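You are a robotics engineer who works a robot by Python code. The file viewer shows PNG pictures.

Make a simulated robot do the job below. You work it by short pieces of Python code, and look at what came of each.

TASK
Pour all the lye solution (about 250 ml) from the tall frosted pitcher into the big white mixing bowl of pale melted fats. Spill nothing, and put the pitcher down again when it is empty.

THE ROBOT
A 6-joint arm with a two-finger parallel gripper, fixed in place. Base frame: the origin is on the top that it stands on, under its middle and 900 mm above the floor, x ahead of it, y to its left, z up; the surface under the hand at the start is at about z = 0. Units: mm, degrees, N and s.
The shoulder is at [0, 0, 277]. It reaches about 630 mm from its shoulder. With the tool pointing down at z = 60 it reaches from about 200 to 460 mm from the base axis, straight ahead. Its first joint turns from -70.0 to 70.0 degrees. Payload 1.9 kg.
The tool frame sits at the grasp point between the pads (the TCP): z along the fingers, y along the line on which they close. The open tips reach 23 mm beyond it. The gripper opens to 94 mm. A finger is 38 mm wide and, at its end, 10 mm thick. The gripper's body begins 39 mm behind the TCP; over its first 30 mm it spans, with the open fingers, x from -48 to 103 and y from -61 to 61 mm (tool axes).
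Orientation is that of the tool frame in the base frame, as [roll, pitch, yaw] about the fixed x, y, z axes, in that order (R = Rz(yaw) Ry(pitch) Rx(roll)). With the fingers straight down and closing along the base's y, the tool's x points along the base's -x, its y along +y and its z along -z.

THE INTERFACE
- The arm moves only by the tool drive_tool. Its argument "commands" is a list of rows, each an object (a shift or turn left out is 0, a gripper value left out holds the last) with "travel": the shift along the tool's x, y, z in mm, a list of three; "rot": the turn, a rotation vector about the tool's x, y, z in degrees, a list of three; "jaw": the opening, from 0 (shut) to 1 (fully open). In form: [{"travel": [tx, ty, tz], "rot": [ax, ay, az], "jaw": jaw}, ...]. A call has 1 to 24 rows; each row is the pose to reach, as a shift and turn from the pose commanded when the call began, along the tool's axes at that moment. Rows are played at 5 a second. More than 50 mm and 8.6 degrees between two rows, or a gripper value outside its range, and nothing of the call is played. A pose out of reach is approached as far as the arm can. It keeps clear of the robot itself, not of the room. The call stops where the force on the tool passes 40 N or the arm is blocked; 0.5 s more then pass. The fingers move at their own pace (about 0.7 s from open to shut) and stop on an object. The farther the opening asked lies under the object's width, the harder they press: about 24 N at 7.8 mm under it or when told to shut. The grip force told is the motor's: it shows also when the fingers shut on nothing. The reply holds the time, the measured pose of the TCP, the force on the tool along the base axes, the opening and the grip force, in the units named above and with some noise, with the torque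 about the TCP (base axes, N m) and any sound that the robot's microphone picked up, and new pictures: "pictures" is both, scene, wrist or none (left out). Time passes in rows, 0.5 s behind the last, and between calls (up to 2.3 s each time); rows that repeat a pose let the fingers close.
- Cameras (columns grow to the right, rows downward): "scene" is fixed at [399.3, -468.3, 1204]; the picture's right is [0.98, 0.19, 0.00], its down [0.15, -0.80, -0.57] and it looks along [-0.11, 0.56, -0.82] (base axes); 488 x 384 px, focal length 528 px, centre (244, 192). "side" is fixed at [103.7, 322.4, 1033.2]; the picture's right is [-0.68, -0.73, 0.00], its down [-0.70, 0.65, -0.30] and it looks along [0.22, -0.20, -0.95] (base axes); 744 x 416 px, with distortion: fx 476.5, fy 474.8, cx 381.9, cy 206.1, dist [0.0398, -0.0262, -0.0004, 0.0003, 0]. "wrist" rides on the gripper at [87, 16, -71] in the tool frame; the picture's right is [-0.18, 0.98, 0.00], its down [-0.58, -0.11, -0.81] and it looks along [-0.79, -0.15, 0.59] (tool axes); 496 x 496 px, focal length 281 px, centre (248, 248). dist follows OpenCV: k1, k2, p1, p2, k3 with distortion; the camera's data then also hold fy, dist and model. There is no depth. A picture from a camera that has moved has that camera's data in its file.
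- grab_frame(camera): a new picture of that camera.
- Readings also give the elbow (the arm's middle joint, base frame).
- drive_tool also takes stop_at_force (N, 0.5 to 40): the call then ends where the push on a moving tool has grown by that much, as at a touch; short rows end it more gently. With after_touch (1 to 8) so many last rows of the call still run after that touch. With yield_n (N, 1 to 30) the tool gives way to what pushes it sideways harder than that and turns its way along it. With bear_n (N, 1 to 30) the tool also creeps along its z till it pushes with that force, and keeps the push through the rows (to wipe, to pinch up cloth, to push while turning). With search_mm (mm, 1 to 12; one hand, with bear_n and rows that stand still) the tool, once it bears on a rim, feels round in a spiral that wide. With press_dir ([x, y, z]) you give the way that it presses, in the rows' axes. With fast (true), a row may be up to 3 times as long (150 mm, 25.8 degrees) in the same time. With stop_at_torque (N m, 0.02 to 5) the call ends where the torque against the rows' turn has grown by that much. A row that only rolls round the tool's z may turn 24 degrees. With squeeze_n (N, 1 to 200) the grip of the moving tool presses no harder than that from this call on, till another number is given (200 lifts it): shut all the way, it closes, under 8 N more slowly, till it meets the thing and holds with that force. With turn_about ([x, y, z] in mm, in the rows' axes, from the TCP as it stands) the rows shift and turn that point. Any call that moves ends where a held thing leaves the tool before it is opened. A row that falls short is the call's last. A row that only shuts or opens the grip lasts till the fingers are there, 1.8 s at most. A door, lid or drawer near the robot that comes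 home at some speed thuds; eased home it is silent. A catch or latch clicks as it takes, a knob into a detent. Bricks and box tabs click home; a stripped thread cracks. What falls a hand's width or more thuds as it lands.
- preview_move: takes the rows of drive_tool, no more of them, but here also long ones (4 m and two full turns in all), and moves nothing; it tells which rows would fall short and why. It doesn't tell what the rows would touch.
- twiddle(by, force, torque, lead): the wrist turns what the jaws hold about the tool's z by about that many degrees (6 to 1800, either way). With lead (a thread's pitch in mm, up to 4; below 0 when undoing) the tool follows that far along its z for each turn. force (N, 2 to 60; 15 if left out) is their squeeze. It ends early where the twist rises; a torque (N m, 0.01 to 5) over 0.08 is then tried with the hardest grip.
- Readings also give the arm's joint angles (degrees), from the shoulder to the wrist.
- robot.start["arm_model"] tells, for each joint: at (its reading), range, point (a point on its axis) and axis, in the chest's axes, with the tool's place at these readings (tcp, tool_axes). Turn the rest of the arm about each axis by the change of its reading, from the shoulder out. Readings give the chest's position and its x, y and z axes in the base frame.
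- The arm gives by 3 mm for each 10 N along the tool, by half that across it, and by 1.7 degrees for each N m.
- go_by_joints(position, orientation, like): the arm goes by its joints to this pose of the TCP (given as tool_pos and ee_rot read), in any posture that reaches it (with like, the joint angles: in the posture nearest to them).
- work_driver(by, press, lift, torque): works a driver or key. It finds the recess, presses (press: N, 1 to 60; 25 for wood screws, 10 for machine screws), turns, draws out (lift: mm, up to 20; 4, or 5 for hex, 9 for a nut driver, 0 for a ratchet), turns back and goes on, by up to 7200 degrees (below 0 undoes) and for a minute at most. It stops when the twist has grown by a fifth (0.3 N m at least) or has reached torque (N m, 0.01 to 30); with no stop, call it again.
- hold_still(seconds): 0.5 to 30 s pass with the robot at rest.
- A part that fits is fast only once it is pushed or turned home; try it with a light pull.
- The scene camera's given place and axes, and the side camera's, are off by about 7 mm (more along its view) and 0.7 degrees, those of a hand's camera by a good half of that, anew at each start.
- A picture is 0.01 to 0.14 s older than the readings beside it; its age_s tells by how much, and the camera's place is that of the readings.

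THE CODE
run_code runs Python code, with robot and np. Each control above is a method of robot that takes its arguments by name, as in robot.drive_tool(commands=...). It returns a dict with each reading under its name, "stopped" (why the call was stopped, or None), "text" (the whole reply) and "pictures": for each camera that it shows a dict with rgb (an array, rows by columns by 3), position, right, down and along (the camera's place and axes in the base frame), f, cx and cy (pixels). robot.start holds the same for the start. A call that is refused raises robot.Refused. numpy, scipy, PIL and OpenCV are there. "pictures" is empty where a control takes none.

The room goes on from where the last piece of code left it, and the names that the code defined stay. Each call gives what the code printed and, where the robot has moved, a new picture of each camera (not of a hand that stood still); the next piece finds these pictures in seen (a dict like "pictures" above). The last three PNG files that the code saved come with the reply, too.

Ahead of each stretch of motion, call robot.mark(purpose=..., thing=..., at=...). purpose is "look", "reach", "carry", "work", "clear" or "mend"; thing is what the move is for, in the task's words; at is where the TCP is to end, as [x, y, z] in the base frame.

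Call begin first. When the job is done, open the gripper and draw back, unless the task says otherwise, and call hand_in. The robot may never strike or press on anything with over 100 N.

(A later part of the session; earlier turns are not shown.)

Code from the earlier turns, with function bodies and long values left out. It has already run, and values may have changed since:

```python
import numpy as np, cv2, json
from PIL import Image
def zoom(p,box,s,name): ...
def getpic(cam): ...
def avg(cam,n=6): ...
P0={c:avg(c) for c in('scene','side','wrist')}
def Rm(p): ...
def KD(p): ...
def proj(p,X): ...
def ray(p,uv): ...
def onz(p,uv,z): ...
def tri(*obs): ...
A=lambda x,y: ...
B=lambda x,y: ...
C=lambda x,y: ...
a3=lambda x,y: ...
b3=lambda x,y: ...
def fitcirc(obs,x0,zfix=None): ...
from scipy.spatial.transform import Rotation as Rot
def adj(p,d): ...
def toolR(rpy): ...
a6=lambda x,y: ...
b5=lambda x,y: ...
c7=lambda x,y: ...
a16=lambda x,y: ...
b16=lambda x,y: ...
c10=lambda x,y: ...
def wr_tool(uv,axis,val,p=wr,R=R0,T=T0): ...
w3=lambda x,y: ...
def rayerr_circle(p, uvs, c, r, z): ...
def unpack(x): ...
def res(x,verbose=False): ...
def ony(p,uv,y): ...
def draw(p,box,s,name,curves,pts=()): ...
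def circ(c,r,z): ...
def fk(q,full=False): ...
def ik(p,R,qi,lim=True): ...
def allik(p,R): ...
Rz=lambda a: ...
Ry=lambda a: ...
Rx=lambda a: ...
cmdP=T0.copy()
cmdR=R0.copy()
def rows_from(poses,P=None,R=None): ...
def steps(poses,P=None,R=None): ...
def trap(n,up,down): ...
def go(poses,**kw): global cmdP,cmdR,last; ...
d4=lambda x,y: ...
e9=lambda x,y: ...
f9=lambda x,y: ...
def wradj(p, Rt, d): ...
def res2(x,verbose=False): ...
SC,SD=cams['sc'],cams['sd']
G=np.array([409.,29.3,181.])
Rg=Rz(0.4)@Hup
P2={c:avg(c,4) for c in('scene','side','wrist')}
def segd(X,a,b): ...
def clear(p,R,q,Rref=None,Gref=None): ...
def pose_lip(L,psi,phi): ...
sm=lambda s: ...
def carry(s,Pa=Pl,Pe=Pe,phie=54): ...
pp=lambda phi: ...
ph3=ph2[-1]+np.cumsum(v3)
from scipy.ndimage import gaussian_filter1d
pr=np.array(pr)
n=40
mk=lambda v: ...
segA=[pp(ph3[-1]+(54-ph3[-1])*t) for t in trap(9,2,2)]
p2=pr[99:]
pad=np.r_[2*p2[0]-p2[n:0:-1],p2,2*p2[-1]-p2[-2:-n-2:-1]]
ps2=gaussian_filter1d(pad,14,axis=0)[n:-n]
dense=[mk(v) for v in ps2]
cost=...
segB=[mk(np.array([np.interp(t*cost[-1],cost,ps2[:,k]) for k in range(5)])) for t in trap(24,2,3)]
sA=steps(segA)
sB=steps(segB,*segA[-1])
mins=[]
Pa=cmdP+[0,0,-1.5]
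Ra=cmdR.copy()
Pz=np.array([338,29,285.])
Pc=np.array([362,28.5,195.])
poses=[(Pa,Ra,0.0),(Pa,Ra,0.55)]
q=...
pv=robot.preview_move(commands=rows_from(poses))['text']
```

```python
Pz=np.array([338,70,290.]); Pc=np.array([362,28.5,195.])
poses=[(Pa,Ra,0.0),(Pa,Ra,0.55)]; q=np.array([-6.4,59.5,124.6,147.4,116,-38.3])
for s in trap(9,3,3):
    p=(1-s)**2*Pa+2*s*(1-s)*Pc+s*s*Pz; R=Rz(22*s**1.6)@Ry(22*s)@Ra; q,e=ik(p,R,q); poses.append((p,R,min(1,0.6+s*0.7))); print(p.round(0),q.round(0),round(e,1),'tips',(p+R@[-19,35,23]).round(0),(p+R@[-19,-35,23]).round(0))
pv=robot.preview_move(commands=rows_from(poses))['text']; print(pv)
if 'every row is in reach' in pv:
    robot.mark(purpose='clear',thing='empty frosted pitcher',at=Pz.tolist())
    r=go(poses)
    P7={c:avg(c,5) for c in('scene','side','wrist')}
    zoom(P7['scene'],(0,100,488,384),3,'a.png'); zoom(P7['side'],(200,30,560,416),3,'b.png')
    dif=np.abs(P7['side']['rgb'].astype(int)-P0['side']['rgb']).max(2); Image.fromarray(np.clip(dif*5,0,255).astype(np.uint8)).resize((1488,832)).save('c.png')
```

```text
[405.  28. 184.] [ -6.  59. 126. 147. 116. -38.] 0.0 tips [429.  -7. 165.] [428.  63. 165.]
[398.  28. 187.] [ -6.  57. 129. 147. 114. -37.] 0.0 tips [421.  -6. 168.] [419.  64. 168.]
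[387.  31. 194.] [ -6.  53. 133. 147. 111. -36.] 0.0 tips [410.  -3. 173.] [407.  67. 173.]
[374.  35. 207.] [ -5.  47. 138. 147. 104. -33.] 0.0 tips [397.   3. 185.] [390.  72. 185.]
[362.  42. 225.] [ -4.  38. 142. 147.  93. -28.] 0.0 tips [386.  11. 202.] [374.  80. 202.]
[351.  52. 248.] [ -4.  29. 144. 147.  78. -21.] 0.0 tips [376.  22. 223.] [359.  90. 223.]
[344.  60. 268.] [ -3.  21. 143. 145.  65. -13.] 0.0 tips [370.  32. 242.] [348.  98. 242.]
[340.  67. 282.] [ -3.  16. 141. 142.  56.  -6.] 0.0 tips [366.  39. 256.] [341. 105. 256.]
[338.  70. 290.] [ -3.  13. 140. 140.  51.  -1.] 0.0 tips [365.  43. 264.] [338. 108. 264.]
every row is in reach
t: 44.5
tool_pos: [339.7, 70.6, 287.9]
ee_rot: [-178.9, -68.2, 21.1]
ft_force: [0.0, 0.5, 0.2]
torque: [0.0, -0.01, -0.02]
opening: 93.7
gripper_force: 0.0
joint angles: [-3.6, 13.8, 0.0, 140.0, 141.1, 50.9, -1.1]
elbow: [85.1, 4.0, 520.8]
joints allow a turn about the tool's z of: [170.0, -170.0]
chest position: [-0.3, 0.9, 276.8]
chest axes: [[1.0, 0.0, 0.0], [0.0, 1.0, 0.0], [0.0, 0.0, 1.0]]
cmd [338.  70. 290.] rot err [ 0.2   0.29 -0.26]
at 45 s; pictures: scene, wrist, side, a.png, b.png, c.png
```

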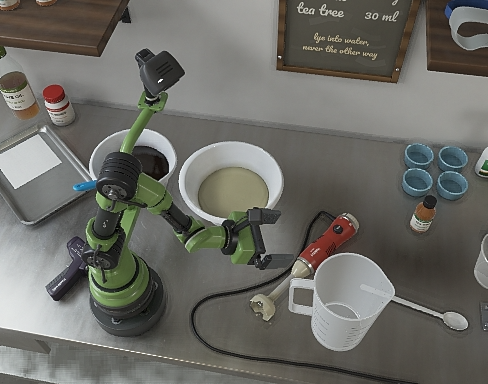

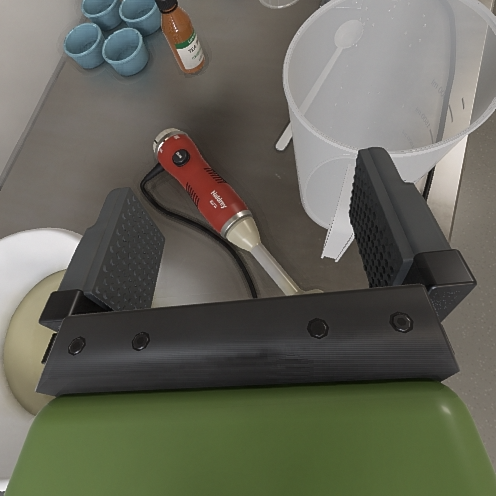

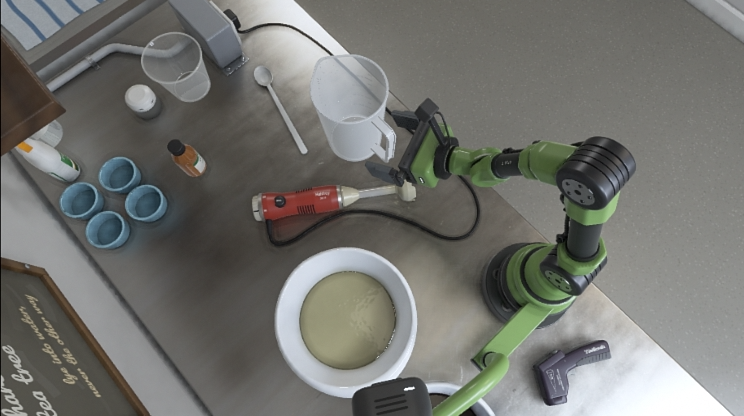

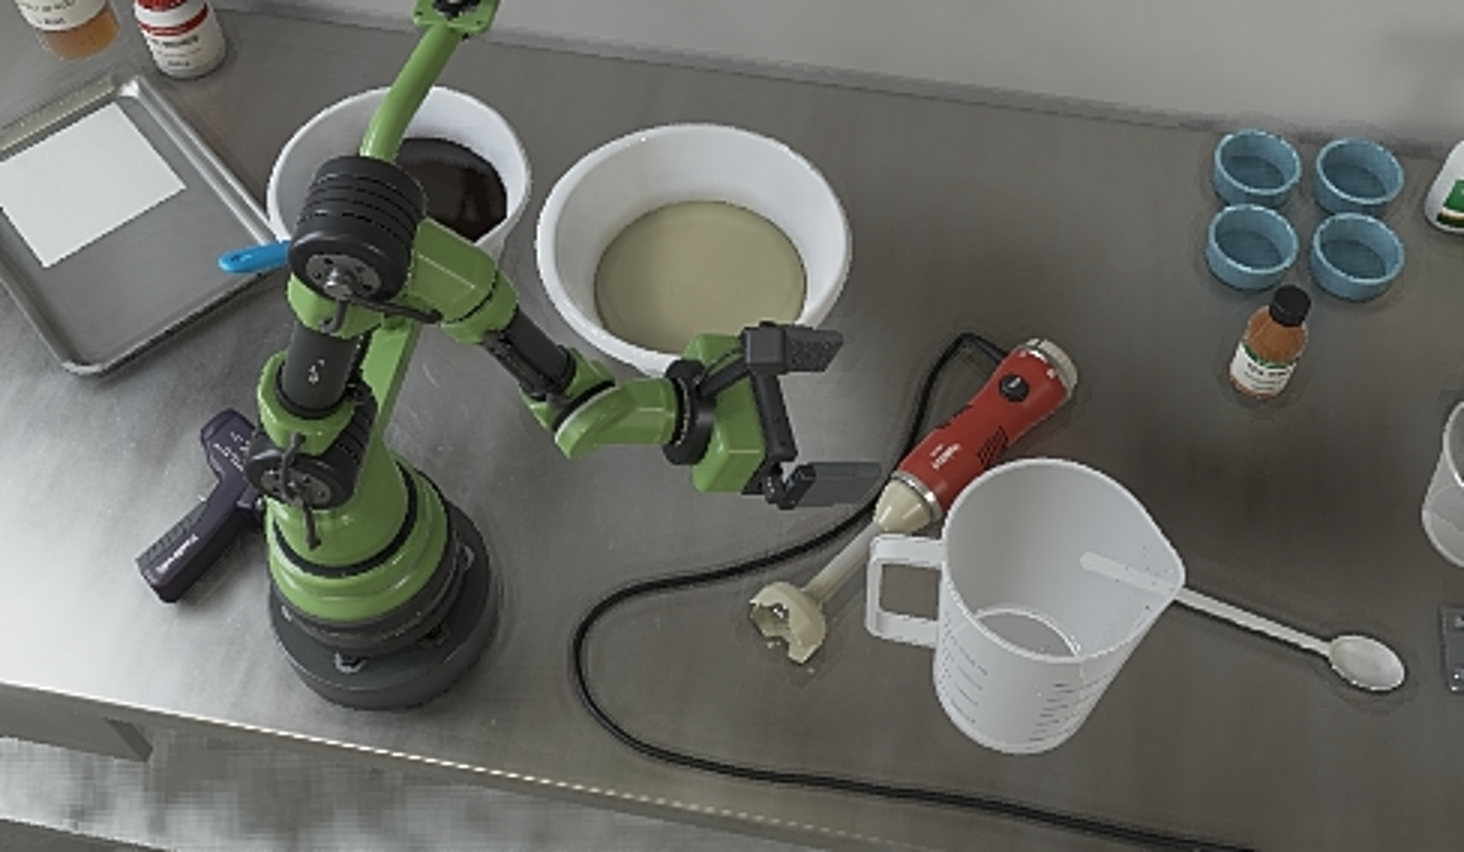

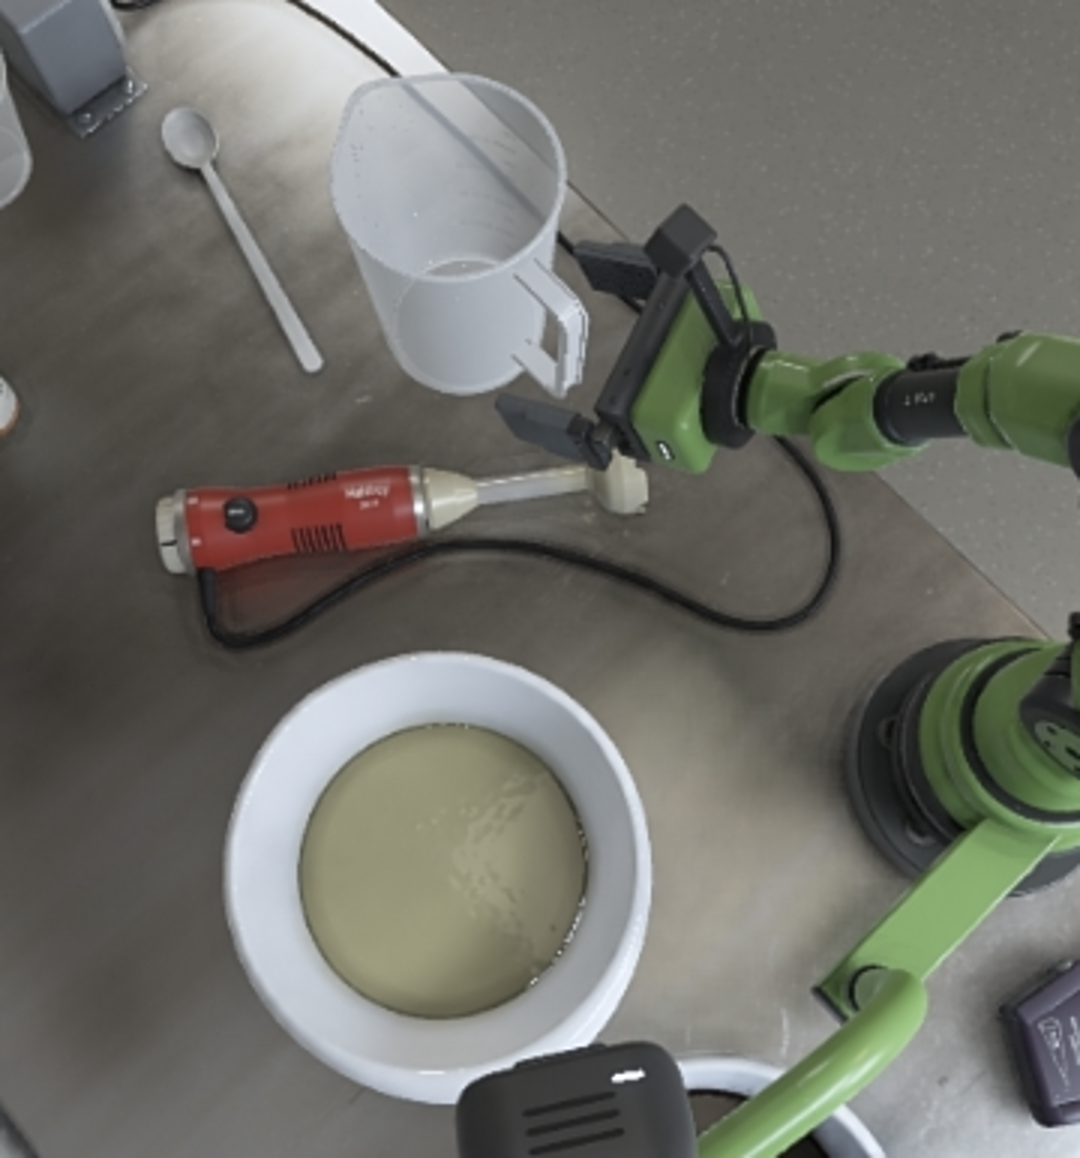

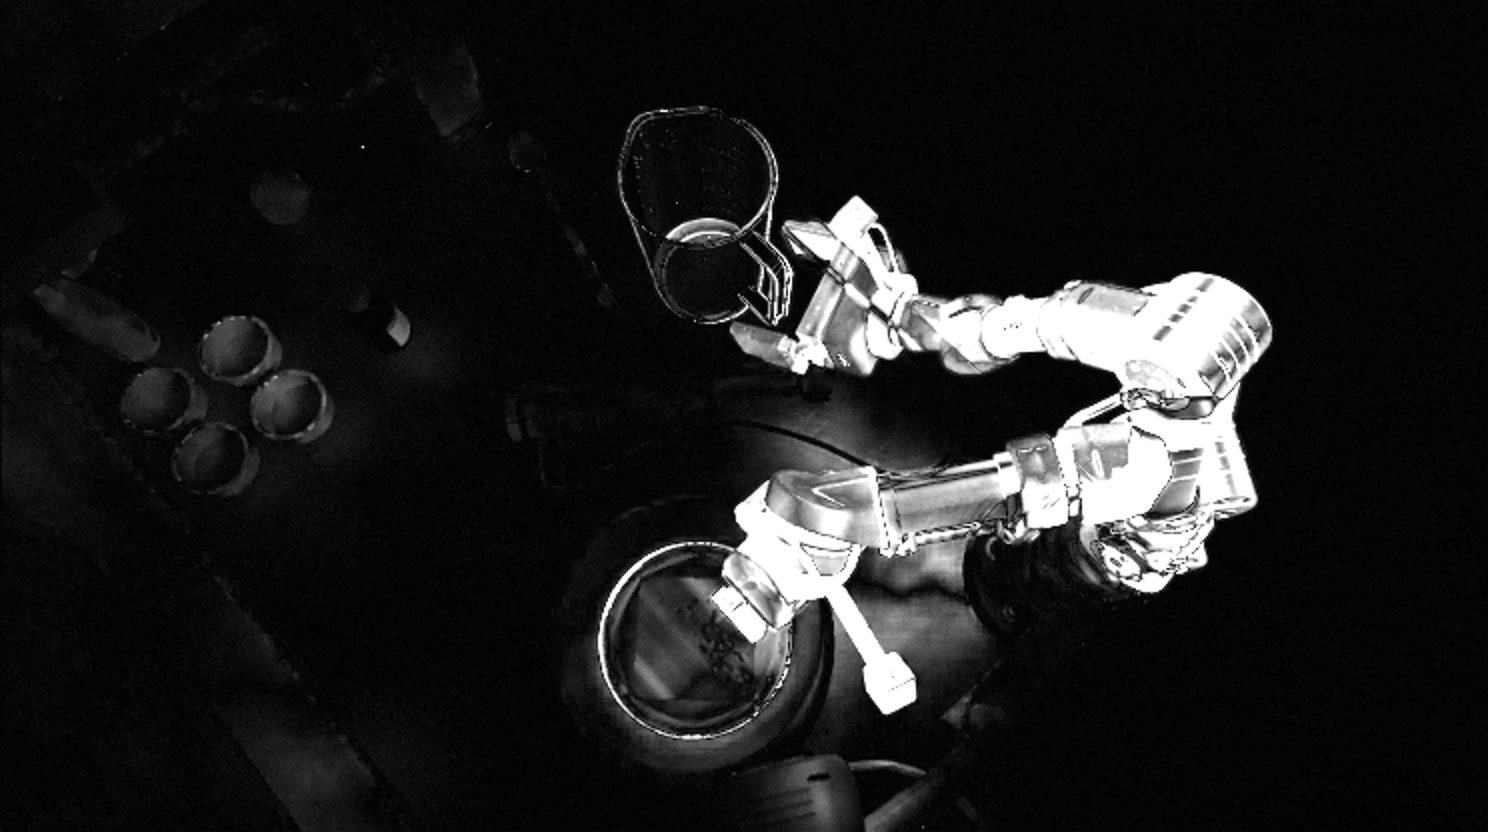

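Request:
hand_in()

```text
Handed in.
```

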